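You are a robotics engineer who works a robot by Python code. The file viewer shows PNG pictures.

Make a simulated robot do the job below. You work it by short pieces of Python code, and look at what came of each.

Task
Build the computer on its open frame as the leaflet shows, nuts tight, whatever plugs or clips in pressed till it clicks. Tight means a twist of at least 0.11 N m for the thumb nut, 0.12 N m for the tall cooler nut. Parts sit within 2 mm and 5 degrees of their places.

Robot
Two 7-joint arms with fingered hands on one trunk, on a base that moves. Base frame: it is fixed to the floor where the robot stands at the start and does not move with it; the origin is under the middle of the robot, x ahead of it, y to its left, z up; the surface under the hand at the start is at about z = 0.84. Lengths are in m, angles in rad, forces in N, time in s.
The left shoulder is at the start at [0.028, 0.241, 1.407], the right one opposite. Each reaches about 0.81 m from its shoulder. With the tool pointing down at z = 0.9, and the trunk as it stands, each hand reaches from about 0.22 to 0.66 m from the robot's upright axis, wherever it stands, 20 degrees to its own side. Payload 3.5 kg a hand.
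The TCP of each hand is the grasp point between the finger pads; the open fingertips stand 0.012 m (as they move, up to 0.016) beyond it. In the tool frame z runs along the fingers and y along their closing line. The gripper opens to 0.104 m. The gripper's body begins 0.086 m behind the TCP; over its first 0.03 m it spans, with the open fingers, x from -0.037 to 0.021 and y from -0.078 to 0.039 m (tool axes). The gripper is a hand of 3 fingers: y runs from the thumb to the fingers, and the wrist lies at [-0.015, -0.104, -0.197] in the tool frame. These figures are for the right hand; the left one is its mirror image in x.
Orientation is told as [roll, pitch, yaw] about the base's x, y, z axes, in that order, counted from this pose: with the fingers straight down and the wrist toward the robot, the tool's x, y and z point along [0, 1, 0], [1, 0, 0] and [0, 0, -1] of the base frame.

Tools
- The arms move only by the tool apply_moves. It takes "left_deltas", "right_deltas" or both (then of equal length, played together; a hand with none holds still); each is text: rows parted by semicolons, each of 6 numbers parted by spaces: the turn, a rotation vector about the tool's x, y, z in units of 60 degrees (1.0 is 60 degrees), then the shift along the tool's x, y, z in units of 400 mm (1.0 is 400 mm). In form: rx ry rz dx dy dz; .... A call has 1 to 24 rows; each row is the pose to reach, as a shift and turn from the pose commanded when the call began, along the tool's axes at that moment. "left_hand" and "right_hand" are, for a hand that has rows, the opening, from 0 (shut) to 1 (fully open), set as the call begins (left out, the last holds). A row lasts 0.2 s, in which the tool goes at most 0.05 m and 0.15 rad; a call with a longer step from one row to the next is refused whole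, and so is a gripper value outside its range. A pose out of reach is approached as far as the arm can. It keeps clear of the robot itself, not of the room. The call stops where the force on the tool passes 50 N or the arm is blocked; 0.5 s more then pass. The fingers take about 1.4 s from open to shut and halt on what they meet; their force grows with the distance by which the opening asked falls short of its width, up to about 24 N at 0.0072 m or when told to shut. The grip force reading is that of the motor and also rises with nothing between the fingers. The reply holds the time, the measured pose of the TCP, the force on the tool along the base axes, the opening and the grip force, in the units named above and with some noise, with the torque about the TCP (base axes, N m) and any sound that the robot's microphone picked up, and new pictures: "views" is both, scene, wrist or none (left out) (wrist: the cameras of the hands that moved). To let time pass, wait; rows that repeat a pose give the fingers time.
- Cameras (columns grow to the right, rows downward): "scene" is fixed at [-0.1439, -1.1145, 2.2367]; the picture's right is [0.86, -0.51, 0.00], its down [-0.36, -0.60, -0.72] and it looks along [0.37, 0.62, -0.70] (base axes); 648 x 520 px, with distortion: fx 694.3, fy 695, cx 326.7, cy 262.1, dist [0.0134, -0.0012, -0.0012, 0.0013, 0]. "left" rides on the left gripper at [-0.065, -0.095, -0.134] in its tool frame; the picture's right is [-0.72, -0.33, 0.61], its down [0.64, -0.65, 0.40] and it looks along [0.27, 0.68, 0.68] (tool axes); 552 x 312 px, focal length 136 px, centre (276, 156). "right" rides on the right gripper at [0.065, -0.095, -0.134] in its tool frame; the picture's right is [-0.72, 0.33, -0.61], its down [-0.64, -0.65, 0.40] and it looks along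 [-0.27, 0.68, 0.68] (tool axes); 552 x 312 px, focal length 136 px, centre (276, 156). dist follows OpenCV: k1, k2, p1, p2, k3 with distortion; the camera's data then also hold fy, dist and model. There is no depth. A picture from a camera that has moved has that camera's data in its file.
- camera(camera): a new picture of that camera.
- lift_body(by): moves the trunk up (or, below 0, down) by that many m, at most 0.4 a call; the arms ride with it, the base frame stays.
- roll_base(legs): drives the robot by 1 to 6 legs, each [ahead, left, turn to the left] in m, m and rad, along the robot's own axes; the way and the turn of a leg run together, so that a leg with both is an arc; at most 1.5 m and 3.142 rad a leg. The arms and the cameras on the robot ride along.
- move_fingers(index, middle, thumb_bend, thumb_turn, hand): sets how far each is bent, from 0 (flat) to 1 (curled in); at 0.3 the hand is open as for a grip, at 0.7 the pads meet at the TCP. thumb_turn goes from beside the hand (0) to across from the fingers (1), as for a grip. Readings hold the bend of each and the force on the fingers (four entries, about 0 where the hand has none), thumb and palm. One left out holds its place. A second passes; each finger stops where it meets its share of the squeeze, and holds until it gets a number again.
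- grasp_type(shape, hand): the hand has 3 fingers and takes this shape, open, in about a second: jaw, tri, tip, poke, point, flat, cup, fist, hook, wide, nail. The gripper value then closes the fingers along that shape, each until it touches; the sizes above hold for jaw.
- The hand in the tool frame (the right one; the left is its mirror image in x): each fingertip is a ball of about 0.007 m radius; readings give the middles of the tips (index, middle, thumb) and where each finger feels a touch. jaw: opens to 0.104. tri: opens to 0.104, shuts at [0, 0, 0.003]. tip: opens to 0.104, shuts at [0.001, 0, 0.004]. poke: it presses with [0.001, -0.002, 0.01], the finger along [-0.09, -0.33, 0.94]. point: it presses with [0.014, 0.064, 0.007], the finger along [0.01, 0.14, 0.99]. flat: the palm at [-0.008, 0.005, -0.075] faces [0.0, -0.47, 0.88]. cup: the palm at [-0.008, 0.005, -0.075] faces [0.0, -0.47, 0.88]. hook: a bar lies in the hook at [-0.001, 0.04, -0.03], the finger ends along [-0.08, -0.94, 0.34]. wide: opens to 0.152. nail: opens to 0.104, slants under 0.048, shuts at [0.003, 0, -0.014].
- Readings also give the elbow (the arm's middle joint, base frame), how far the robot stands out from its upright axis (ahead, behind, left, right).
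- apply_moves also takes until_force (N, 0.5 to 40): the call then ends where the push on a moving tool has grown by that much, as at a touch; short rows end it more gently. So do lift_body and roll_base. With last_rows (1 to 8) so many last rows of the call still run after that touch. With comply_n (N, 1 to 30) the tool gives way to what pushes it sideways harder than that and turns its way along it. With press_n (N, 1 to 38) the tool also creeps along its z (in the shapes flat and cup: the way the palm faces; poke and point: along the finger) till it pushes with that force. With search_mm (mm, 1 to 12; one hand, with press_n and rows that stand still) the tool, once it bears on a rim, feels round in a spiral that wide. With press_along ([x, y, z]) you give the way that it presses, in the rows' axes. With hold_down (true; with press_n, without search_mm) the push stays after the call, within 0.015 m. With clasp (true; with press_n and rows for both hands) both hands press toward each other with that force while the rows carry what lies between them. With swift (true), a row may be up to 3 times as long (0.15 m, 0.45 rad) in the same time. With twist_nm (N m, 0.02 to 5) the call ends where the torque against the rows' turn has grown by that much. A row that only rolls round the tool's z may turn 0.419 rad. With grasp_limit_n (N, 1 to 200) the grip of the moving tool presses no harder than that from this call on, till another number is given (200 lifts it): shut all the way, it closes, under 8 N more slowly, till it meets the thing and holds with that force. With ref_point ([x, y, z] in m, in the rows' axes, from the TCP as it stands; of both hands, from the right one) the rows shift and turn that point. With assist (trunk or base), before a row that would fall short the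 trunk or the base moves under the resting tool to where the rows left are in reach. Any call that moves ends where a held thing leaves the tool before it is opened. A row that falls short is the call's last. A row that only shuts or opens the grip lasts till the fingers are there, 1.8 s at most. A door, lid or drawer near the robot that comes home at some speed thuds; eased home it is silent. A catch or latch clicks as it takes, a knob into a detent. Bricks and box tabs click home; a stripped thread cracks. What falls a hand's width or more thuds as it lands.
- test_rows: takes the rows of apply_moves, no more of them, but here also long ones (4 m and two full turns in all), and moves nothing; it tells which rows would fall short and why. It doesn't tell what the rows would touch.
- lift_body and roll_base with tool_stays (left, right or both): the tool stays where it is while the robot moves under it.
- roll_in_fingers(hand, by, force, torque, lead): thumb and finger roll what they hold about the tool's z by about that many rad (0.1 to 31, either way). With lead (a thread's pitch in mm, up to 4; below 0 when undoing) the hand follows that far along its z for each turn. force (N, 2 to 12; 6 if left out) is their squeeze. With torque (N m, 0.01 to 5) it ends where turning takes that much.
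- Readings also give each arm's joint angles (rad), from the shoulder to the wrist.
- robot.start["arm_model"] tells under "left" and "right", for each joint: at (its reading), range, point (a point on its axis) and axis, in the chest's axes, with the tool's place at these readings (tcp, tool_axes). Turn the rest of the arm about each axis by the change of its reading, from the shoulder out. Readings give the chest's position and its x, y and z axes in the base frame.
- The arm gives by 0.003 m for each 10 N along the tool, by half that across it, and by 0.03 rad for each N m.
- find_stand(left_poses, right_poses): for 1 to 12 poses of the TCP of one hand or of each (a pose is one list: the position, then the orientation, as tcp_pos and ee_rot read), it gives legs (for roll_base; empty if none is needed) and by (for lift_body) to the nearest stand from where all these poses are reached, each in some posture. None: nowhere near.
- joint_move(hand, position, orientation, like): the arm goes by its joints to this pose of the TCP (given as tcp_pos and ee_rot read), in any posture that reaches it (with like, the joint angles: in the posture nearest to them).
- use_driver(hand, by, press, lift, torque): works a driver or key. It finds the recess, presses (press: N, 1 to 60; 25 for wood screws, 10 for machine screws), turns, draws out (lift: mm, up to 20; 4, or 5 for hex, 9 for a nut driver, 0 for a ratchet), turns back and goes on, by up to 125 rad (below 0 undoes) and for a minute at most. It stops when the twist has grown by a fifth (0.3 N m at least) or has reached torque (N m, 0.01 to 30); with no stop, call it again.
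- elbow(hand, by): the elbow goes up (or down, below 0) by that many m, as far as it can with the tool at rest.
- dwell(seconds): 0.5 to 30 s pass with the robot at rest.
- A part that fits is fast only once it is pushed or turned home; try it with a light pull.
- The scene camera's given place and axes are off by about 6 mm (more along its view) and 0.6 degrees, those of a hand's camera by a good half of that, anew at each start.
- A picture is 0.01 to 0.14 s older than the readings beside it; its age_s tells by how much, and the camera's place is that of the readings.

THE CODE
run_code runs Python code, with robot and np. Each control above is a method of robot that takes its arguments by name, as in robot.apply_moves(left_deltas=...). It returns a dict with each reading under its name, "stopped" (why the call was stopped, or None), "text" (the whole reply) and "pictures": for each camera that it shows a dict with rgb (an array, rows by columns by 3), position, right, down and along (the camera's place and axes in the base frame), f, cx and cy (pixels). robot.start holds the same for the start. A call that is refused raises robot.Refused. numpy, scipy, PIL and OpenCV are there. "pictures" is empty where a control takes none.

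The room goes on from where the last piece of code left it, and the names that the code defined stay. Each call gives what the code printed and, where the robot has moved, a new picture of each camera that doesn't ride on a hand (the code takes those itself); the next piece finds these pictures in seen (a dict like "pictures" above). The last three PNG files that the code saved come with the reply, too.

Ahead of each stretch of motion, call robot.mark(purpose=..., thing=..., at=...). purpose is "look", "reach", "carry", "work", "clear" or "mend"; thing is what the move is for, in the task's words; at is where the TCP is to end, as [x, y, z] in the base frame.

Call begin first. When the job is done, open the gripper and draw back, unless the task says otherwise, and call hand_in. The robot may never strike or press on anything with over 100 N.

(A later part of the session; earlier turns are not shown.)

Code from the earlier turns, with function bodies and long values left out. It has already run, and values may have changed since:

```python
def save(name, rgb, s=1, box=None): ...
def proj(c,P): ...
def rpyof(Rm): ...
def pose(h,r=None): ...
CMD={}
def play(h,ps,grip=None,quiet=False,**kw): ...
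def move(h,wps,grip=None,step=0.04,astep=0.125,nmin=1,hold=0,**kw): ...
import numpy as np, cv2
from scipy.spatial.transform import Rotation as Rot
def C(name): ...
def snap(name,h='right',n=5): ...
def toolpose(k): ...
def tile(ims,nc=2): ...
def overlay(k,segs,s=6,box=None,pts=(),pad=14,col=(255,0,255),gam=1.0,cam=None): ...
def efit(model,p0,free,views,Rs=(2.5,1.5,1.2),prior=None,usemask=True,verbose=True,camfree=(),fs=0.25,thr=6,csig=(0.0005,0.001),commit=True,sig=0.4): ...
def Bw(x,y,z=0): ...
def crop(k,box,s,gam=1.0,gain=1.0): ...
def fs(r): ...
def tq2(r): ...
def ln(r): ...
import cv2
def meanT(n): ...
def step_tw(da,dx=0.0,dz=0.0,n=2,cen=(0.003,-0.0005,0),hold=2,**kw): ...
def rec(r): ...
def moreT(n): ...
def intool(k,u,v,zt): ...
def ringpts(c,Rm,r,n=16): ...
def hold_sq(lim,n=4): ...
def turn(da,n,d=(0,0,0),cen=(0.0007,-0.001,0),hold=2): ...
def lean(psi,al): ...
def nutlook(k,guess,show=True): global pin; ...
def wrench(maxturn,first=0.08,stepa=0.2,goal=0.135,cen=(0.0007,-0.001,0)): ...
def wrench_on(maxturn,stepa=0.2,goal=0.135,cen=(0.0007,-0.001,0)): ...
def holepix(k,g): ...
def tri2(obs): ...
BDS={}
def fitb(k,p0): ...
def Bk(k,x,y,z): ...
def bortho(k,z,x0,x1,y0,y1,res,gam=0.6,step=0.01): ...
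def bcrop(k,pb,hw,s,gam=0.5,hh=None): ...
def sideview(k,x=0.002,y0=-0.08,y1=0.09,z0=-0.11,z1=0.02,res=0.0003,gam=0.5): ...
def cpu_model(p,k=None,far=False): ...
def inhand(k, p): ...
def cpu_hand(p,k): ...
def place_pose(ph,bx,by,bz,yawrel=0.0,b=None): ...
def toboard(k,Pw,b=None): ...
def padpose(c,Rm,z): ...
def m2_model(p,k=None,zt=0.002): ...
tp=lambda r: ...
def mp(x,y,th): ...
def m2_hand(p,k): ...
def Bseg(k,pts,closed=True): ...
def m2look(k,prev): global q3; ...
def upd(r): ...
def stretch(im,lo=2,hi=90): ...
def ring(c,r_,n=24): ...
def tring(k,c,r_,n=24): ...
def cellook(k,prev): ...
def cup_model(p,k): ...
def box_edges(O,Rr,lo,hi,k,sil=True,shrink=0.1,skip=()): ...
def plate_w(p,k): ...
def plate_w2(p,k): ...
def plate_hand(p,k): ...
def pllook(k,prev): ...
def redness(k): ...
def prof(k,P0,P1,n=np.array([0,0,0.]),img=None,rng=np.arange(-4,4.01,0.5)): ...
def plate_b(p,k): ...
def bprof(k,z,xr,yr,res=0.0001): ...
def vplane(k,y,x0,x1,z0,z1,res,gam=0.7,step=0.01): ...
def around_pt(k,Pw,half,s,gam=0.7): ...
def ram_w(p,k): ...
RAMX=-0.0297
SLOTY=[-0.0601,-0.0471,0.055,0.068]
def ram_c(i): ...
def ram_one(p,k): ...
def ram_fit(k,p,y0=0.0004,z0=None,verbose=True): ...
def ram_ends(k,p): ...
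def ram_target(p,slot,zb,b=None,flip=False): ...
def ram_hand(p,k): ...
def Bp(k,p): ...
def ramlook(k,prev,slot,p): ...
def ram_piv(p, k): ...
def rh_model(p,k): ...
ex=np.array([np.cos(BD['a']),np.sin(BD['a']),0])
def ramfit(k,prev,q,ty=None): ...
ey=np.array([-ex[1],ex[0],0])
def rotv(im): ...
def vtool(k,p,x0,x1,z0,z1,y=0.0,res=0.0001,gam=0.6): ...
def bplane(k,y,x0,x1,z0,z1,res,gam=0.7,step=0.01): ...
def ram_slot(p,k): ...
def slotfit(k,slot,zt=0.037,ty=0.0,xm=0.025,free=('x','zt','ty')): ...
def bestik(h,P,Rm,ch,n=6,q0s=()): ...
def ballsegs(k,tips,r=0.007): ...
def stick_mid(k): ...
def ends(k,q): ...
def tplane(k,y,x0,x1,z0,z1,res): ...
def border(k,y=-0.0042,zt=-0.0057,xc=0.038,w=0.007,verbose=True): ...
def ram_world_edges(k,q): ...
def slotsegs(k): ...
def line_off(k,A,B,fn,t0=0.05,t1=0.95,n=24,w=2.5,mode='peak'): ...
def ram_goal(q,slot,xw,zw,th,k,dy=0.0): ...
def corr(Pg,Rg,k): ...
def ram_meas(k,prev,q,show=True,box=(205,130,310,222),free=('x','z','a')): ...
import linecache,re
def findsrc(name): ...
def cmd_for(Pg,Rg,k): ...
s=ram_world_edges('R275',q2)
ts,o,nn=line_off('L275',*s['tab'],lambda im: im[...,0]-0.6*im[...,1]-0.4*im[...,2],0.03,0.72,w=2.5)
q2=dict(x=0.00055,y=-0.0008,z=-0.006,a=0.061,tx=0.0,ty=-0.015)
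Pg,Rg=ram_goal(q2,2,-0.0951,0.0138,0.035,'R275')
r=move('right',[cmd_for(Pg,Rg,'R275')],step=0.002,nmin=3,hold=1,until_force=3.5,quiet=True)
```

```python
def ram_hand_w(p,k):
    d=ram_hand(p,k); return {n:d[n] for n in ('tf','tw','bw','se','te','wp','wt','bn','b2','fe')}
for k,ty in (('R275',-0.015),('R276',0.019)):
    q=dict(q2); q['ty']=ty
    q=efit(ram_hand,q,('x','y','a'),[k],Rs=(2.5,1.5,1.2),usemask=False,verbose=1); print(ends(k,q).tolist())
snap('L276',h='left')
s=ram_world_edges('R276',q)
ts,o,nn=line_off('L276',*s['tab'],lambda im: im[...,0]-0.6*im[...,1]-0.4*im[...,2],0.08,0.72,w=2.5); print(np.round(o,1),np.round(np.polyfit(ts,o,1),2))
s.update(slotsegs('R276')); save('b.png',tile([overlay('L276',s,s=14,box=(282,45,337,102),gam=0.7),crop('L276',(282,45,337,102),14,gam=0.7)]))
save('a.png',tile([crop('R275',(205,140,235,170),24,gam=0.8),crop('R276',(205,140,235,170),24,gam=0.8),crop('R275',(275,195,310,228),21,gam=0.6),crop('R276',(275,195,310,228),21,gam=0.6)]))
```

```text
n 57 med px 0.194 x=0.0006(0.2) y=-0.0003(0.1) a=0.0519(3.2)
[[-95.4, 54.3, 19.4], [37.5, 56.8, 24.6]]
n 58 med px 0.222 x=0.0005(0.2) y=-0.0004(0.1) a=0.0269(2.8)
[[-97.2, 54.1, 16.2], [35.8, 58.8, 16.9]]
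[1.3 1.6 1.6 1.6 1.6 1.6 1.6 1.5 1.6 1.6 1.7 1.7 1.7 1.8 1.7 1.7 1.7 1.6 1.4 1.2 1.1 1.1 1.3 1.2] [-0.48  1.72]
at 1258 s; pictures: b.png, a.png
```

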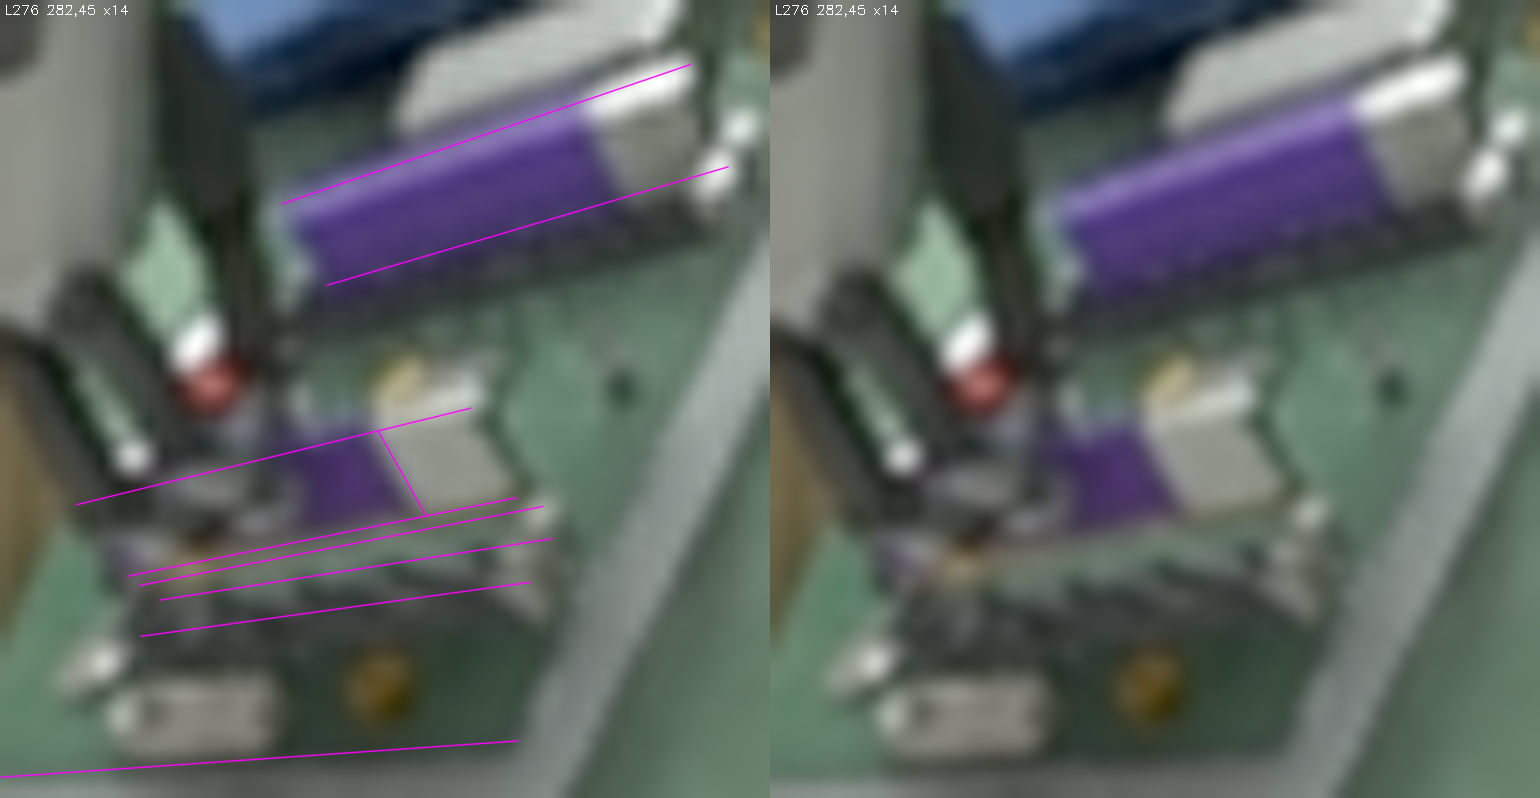

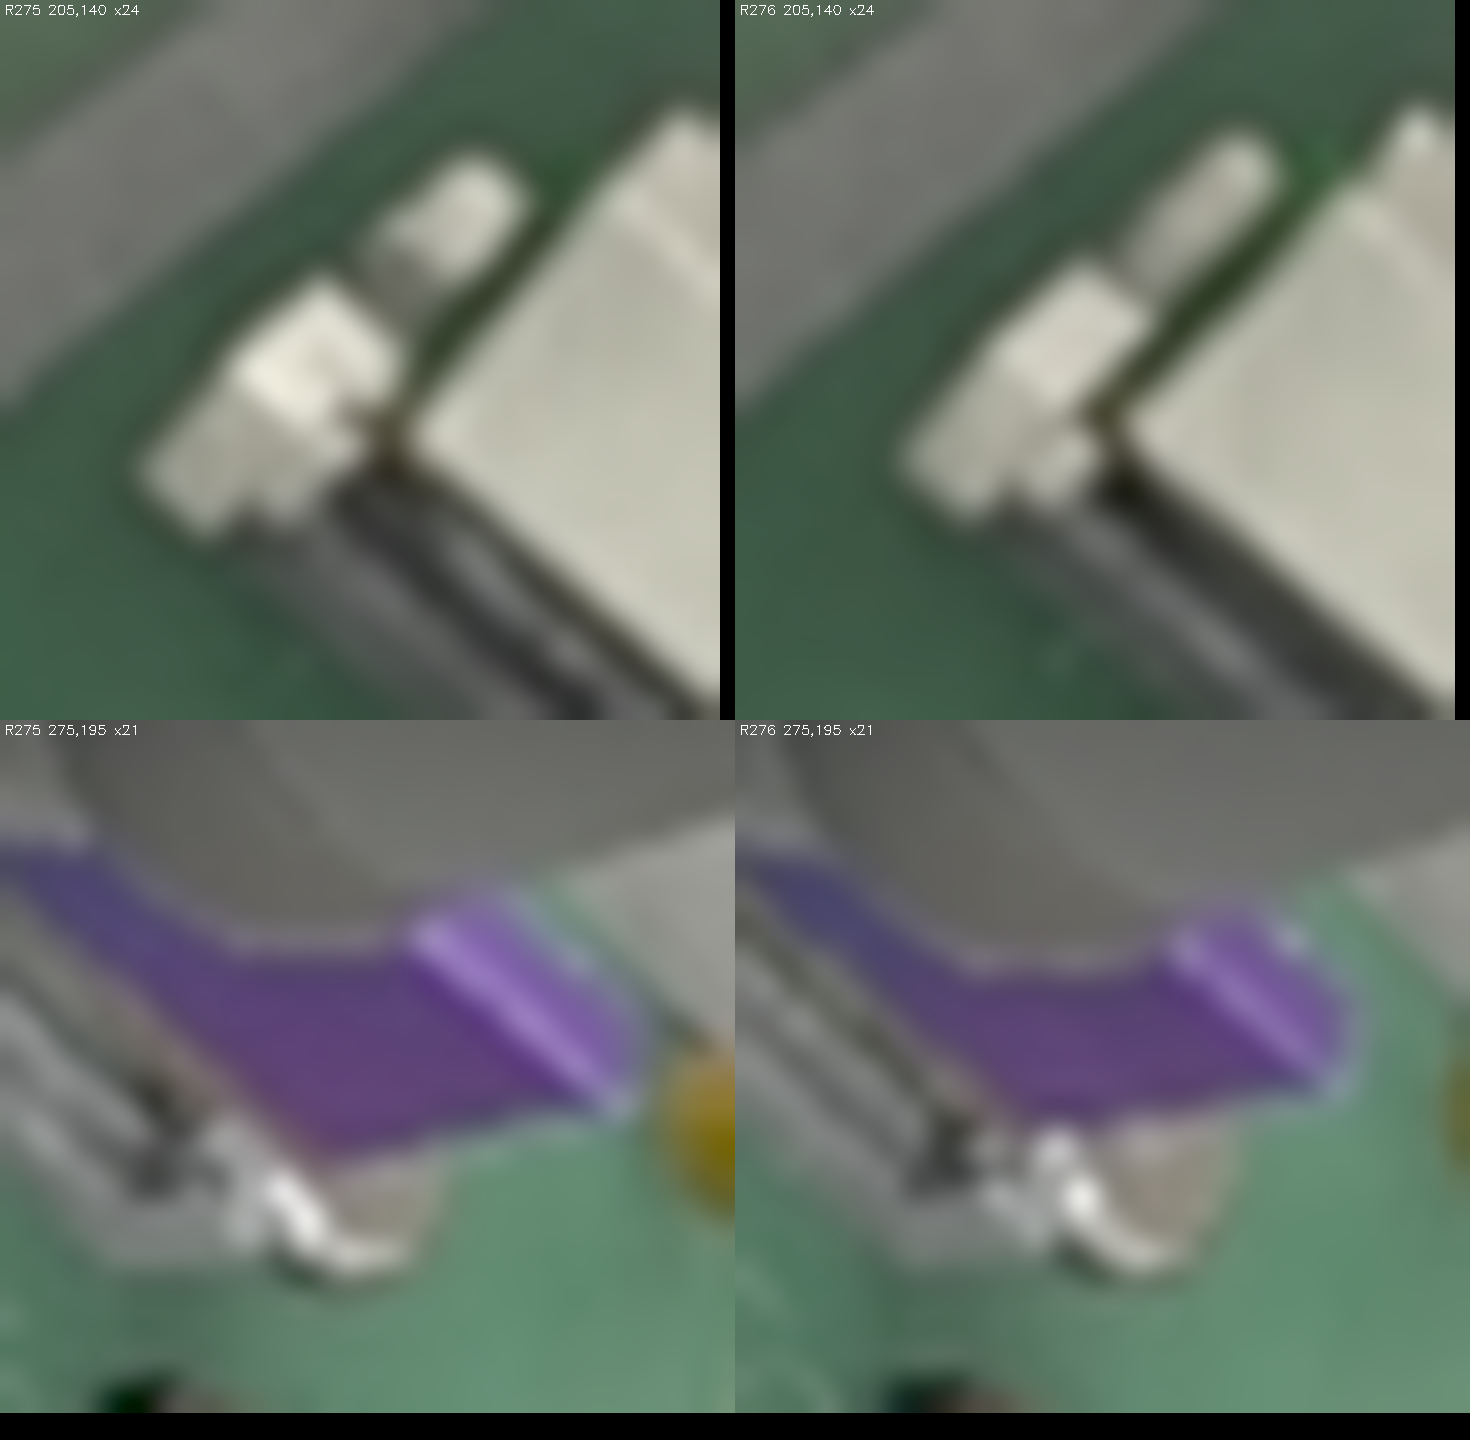

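```python
def wend(k,slot,zb,y=None,verbose=True):
    y=SLOTY[slot]-0.0034 if y is None else y
    O=Bp(k,(0,0,0)); A=np.array([Bp(k,(1,0,0))-O,Bp(k,(0,1,0))-O,Bp(k,(0,0,1))-O])
    def prof(x0,x1,z0,z1):
        xs=np.arange(x0,x1,0.0001); zs=np.arange(z0,z1,0.0005); X,Z=np.meshgrid(xs,zs)
        u=proj(C(k),np.stack([X,np.full_like(X,y),Z],-1).reshape(-1,3)@A+O).reshape(X.shape+(2,)).astype(np.float32)
        return xs,zs,cv2.remap(np.asarray(C(k)['rgb']).astype(np.float32)[...,1],u[...,0],u[...,1],cv2.INTER_CUBIC)
    def edge(xs,g,sg):
        d=np.clip(sg*np.gradient(g,axis=1),0,None); d=np.clip(d-0.5*d.max(1,keepdims=True),0,None)
        return (d*xs).sum(1)/d.sum(1)
    out=[]
    for x0,x1,sg in ((-0.0975,-0.088,1),(-0.073,-0.061,-1)):
        xs,zs,g=prof(x0,x1,zb+0.012,zb+0.030); c=np.polyfit(zs-zb,edge(xs,g,sg),1); out+= [c[1]+c[0]*0.021,c[0]]
    xs,zs,g=prof(-0.106,-0.099,0.004,0.013); tw=edge(xs,g,1).mean()
    if verbose: print(k,'end(mid) %.2f slope %.3f | border %.2f slope %.3f | tower %.2f'%(out[0]*1e3,out[1],out[2]*1e3,out[3],tw*1e3))
    return out,tw
for k,s_,zb in (('R266',0,0.004),('R268',0,0.003),('R269',0,0.003),('R275',2,0.018),('R276',2,0.015)): wend(k,s_,zb)
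Pc,Rc=CMD['right']; P,Rm=toolpose('R276')
Cw=Bp('R276',(-0.097,SLOTY[2],0.0165))+(Pc-P)
D=Rot.from_rotvec(-0.03*ey+np.array([0,0,-0.026])).as_matrix()
r=move('right',[(Cw+D@(Pc-Cw)+ex*0.0026+np.array([0,0,0.0003]),D@Rc)],nmin=3,hold=1,quiet=True); fs(r); print(r['right_tcp_pos'],r['right_ee_rot'],r['right_wrist_force'],r['stopped'])
def two(k,prev,q,slot,zb):
    snap(k); fitb(k,BDS[prev]); kl='L'+k[1:]; snap(kl,h='left')
    c=border(k,q['y']-0.0034,q['z']); q=dict(q); q['ty']=0.016-c[0]
    q=efit(ram_hand,q,('x','y','a'),[k],Rs=(2.5,1.5,1.2),usemask=False,verbose=1); print(ends(k,q).tolist())
    wend(k,slot,zb)
    s=ram_world_edges(k,q)
    ts,o,nn=line_off(kl,*s['tab'],lambda im: im[...,0]-0.6*im[...,1]-0.4*im[...,2],0.08,0.72,w=2.5); print('left',np.round(np.polyfit(ts,o,1),2))
    save('a.png',tile([overlay(k,ram_hand(q,k),s=7,box=(205,130,310,222),gam=0.7),crop(k,(205,138,235,168),21,gam=0.8)]))
    save('b.png',tile([bplane(kk,SLOTY[slot]-0.0034,-0.11,0.05,-0.005,0.06,0.000125) for kk in (prev,k)],1))
    return q
q2=two('R277','R276',q,2,0.015)
```

```text
R266 end(mid) -94.20 slope -0.106 | border -68.69 slope -0.076 | tower -102.01
R268 end(mid) -92.91 slope -0.048 | border -67.36 slope 0.015 | tower -102.00
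R269 end(mid) -93.47 slope -0.052 | border -67.80 slope -0.019 | tower -102.27
R275 end(mid) -93.64 slope -0.045 | border -67.71 slope -0.049 | tower -101.92
R276 end(mid) -94.49 slope -0.002 | border -68.39 slope -0.024 | tower -101.88
   tips [[7.2, 7.2, 3.4], [-11.2, 6.9, 2.9], [0.1, -10.1, 3.1]] T [-0.01, -0.02, 0.01] touch [[7.0, 3.0, 2.7], [-10.7, 1.0, 3.5], [0.1, -5.5, 3.7]]
[0.5705, 0.6533, 0.9082] [-0.054, -0.004, 1.626] [0.1, -0.6, 0.5] None
R277 pitch 0.016  x at top 37.4 mid 37.6
n 60 med px 0.234 x=0.0010(0.2) y=-0.0005(0.1) a=0.0048(3.2)
[[-93.1, 52.9, 13.6], [39.7, 56.9, 20.5]]
R277 end(mid) -91.77 slope -0.041 | border -65.16 slope -0.069 | tower -102.35
left [0.2  1.25]
at 1259 s; pictures: scene, a.png, b.png
```

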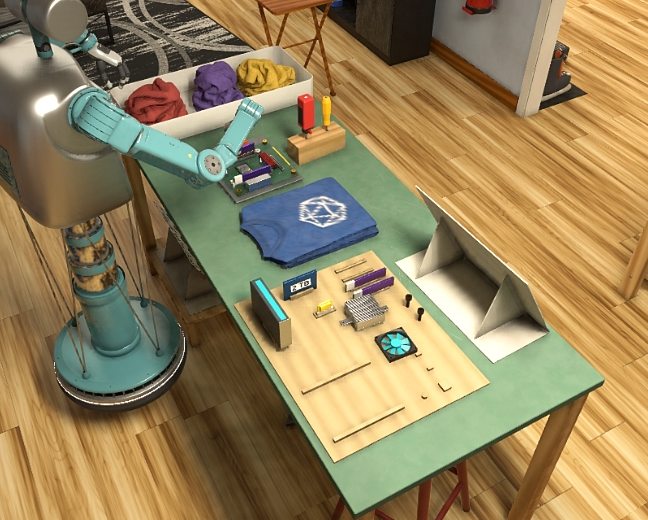

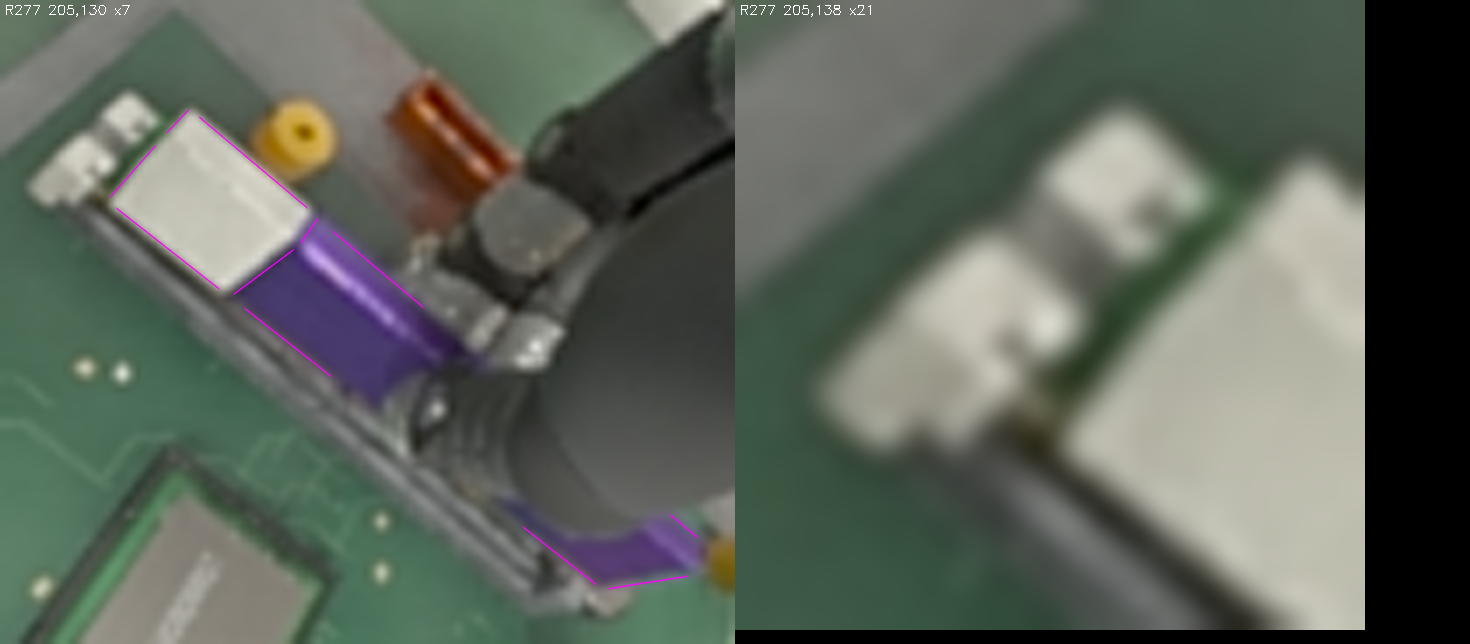

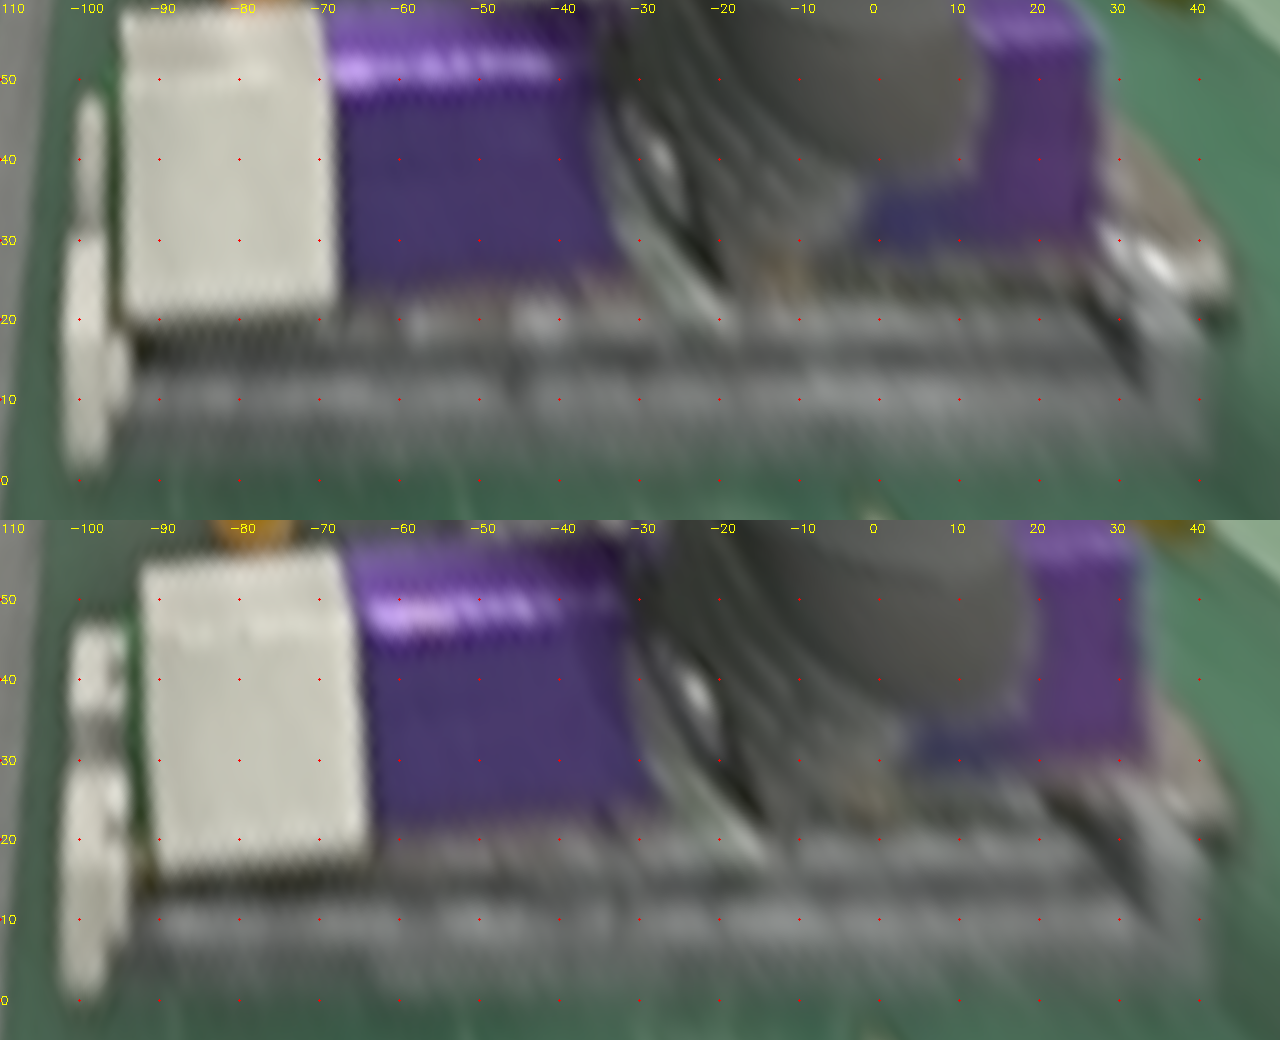

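```python
def adj(k,slot,dW,dG):
    # move white corner by dW=(dx,dy,dz) and grey corner by dG=(dy,dz) (board axes)
    Pc,Rc=CMD['right']; P,Rm=toolpose(k)
    Cw=Bp(k,(-0.0955,SLOTY[slot],0.015))+(Pc-P)
    rv=-((dG[1]-dW[2])/0.133)*ey+np.array([0,0,(dG[0]-dW[1])/0.133])
    D=Rot.from_rotvec(rv).as_matrix()
    return Cw+D@(Pc-Cw)+ex*dW[0]+ey*dW[1]+np.array([0,0,dW[2]]), D@Rc
w1=adj('R277',2,(0,0.0008,0.0035),(-0.0005,0.001)); w2=adj('R277',2,(-0.0018,0.0013,0.004),(-0.0008,0.001))
r=play('right',[w1,w1,w2,w2],quiet=True); fs(r); print(r['right_tcp_pos'],r['right_ee_rot'],r['right_wrist_force'],r['stopped'])
q2=two('R278','R277',q2,2,0.018)
```

```text
tips [[7.4, 6.8, 4.1], [-11.2, 6.9, 2.9], [0.1, -10.1, 3.1]] T [0.01, 0.04, -0.02] touch [[7.8, 2.9, 4.3], [-11.4, 2.3, 3.4], [0.0, -5.7, 2.4]]
[0.5695, 0.6521, 0.9113] [-0.034, 0.003, 1.61] [0.8, 0.1, 0.0] None
R278 pitch 0.029  x at top 36.8 mid 37.2
n 59 med px 0.113 x=0.0010(0.1) y=-0.0002(0.1) a=0.0115(2.4)
[[-94.4, 53.4, 17.2], [38.5, 54.6, 23.4]]
R278 end(mid) -93.11 slope -0.056 | border -66.84 slope -0.056 | tower -102.01
left [1.31 0.79]
at 1260 s; pictures: scene, a.png, b.png
```

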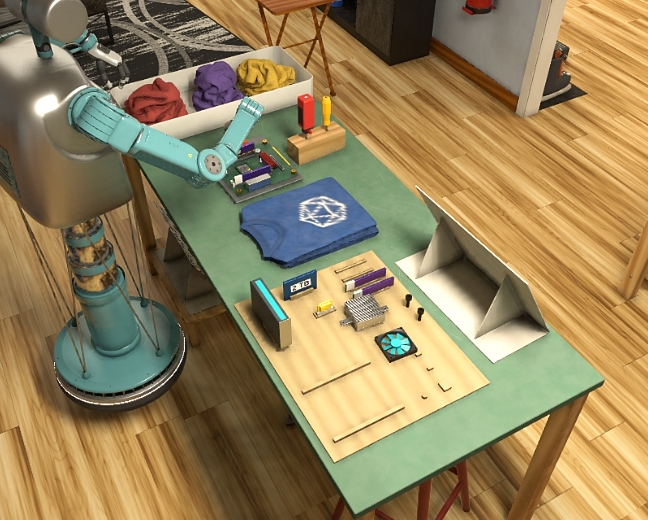

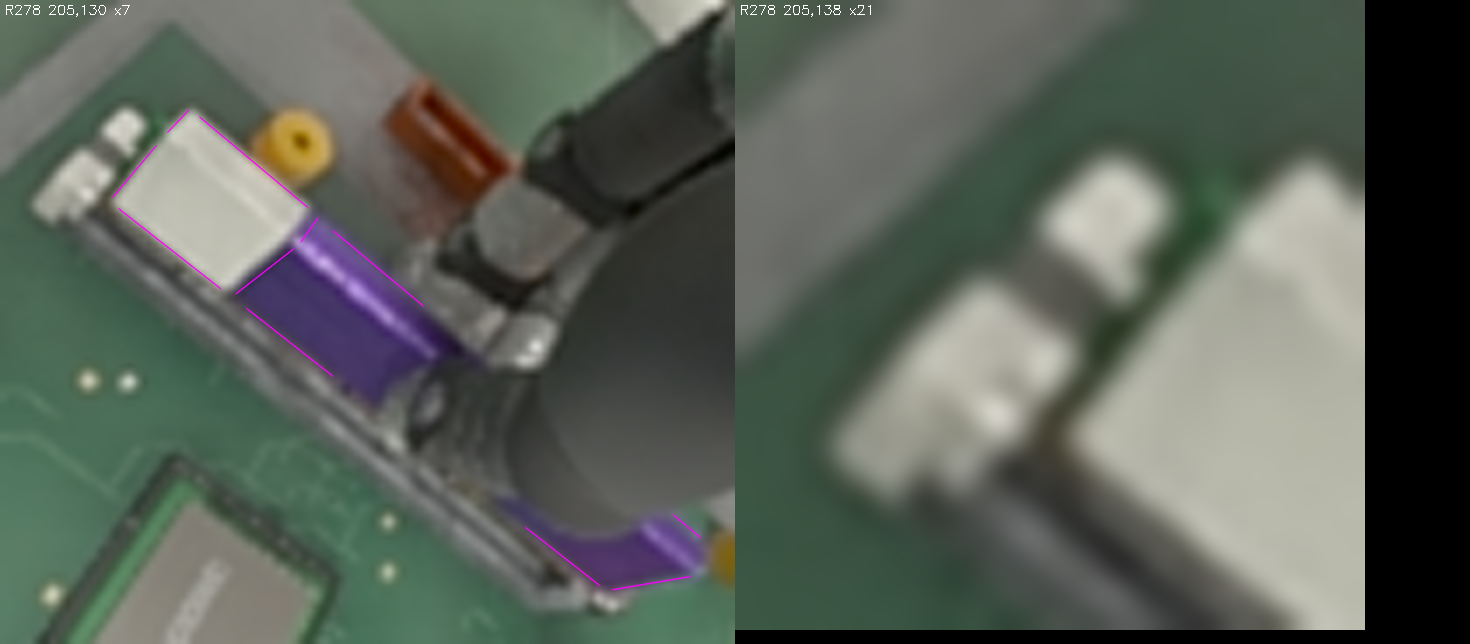

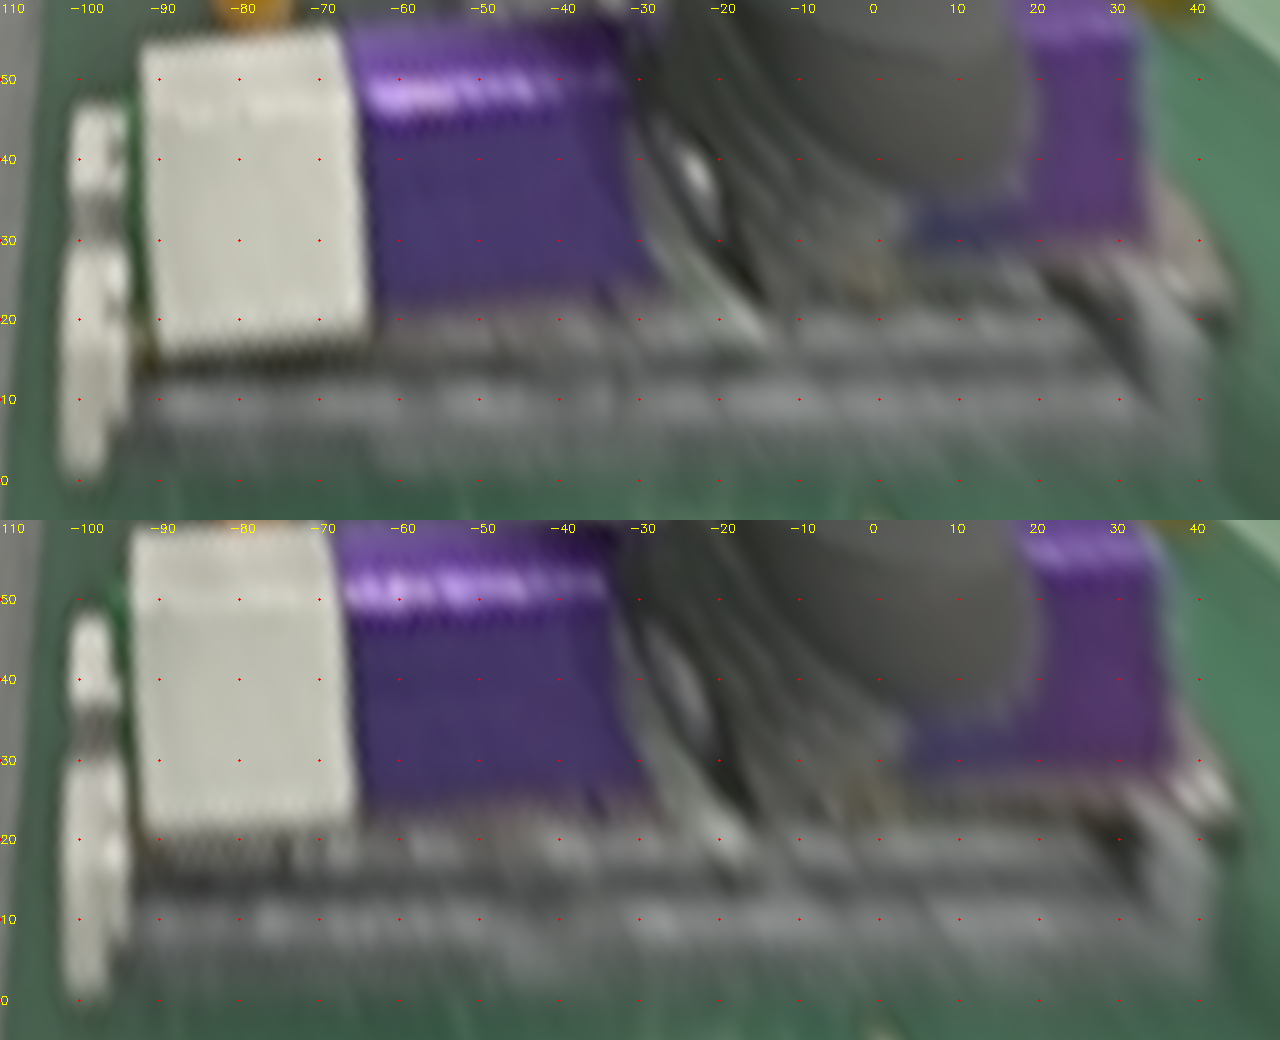

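```python
print(findsrc('efit')[-1][1]); print(findsrc('ram_hand')[-1][1])
save('a.png',crop('L278',(292,45,337,92),22,gam=0.7))
```

```text
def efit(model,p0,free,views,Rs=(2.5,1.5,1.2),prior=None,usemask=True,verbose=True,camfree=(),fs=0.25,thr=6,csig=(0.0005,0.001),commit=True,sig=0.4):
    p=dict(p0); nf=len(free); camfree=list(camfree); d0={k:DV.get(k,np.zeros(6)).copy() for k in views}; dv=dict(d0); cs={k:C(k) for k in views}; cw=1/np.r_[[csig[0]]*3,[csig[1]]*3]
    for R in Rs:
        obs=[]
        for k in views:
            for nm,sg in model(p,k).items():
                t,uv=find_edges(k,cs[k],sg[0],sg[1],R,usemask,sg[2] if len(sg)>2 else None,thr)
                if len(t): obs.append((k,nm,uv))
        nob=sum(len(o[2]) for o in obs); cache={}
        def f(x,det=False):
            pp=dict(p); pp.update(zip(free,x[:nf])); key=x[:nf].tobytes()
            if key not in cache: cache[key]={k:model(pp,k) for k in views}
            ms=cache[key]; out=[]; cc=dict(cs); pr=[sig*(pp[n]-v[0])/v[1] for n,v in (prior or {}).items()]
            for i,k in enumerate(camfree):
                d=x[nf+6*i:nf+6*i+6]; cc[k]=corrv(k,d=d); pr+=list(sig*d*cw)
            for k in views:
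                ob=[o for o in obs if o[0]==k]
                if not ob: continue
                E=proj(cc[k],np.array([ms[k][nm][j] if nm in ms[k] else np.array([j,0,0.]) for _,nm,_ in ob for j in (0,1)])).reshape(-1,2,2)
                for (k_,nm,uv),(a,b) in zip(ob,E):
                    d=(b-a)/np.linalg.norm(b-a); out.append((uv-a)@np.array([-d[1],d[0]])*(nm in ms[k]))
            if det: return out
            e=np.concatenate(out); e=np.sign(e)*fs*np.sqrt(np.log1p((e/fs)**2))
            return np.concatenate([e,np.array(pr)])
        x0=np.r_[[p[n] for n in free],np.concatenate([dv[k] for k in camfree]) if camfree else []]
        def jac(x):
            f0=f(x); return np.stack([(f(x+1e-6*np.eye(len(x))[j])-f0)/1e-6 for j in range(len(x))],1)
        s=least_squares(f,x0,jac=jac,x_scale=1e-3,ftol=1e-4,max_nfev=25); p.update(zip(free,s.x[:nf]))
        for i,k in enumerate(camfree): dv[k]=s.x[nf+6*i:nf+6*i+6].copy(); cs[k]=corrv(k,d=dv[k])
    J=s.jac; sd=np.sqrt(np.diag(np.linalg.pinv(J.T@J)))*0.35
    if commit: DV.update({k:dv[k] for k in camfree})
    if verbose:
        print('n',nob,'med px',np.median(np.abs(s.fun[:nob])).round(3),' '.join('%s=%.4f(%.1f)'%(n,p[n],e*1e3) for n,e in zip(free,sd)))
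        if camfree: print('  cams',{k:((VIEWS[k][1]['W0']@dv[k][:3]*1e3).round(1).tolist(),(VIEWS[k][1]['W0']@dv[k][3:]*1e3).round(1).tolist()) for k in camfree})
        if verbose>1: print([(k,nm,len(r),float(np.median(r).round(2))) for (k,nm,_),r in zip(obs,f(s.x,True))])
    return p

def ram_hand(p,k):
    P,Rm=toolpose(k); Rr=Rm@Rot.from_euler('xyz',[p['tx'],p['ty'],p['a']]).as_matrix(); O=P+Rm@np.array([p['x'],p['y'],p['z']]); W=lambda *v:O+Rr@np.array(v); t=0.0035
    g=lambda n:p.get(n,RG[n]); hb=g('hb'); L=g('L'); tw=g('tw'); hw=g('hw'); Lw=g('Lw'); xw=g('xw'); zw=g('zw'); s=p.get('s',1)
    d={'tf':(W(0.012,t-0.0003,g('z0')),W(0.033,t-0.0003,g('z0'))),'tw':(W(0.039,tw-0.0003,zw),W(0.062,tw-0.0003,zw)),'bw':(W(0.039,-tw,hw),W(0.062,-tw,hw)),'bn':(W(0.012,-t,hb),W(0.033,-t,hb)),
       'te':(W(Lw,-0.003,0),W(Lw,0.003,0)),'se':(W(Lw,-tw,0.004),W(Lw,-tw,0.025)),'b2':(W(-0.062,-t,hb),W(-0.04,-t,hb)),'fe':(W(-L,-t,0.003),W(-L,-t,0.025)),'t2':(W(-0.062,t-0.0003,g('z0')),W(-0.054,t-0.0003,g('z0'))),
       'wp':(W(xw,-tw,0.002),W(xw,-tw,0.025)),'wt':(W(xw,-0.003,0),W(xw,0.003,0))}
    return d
at 1260 s; pictures: a.png
```

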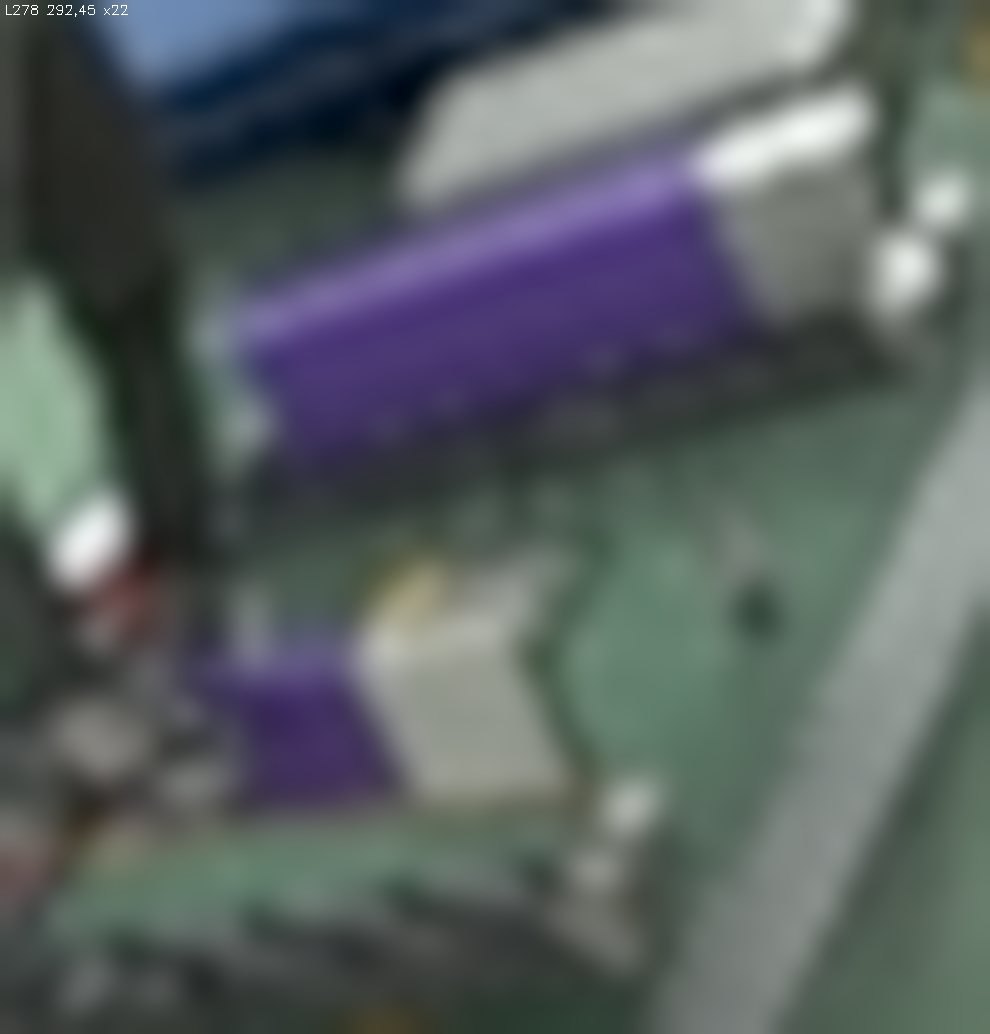

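```python
def goal_adj(k,slot,dW,dG):
    P,Rm=toolpose(k); Cw=Bp(k,(-0.0955,SLOTY[slot],0.015))
    rv=-((dG[1]-dW[2])/0.133)*ey+np.array([0,0,(dG[0]-dW[1])/0.133]); D=Rot.from_rotvec(rv).as_matrix()
    return Cw+D@(P-Cw)+ex*dW[0]+ey*dW[1]+np.array([0,0,dW[2]]), D@Rm
def go(Pg,Rg,gain=1.0,nmin=2,**kw):
    P,Rm=pose('right'); Pc,Rc=CMD['right']
    dR=Rot.from_rotvec(gain*Rot.from_matrix(Rg@Rm.T).as_rotvec()).as_matrix()
    r=move('right',[(Pc+gain*(Pg-P),dR@Rc)],nmin=nmin,quiet=True,**kw)
    P,Rm=pose('right')
    print('err mm',np.round(1e3*(P-Pg),1),'mrad',np.round(1e3*Rot.from_matrix(Rm@Rg.T).as_rotvec()),'F',r['right_wrist_force'],r['stopped'])
    return r
g1=goal_adj('R278',2,(0,0.0013,0.0),(0.0015,-0.003))
r=go(*g1)
g2=(g1[0]+np.array([0,0,-0.0032]),g1[1])
r=go(*g2,nmin=3); fs(r)
q2=two('R279','R278',q2,2,0.014)
```

```text
err mm [ 0.4  1.7 -0.2] mrad [-1.  2. -1.] F [0.6, -0.5, 0.3] None
err mm [-0.4 -0.7  0.5] mrad [ 2. -0. -1.] F [0.1, -0.4, -0.8] None
   tips [[4.9, 9.2, 4.0], [-11.2, 6.9, 2.9], [-0.4, -9.5, 2.9]] T [0.03, -0.01, 0.0] touch [[6.2, 2.7, 4.4], [-11.4, 1.8, 2.7], [0.4, -3.8, 3.1]]
R279 pitch 0.088  x at top 35.9 mid 37.1
n 58 med px 0.157 x=0.0013(0.1) y=-0.0015(0.1) a=0.0614(2.8)
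[[-92.1, 56.6, 10.9], [40.3, 51.2, 21.9]]
R279 end(mid) -91.56 slope -0.051 | border -66.43 slope -0.073 | tower -102.01
left [ 1.7  -0.24]
at 1262 s; pictures: scene, a.png, b.png
```

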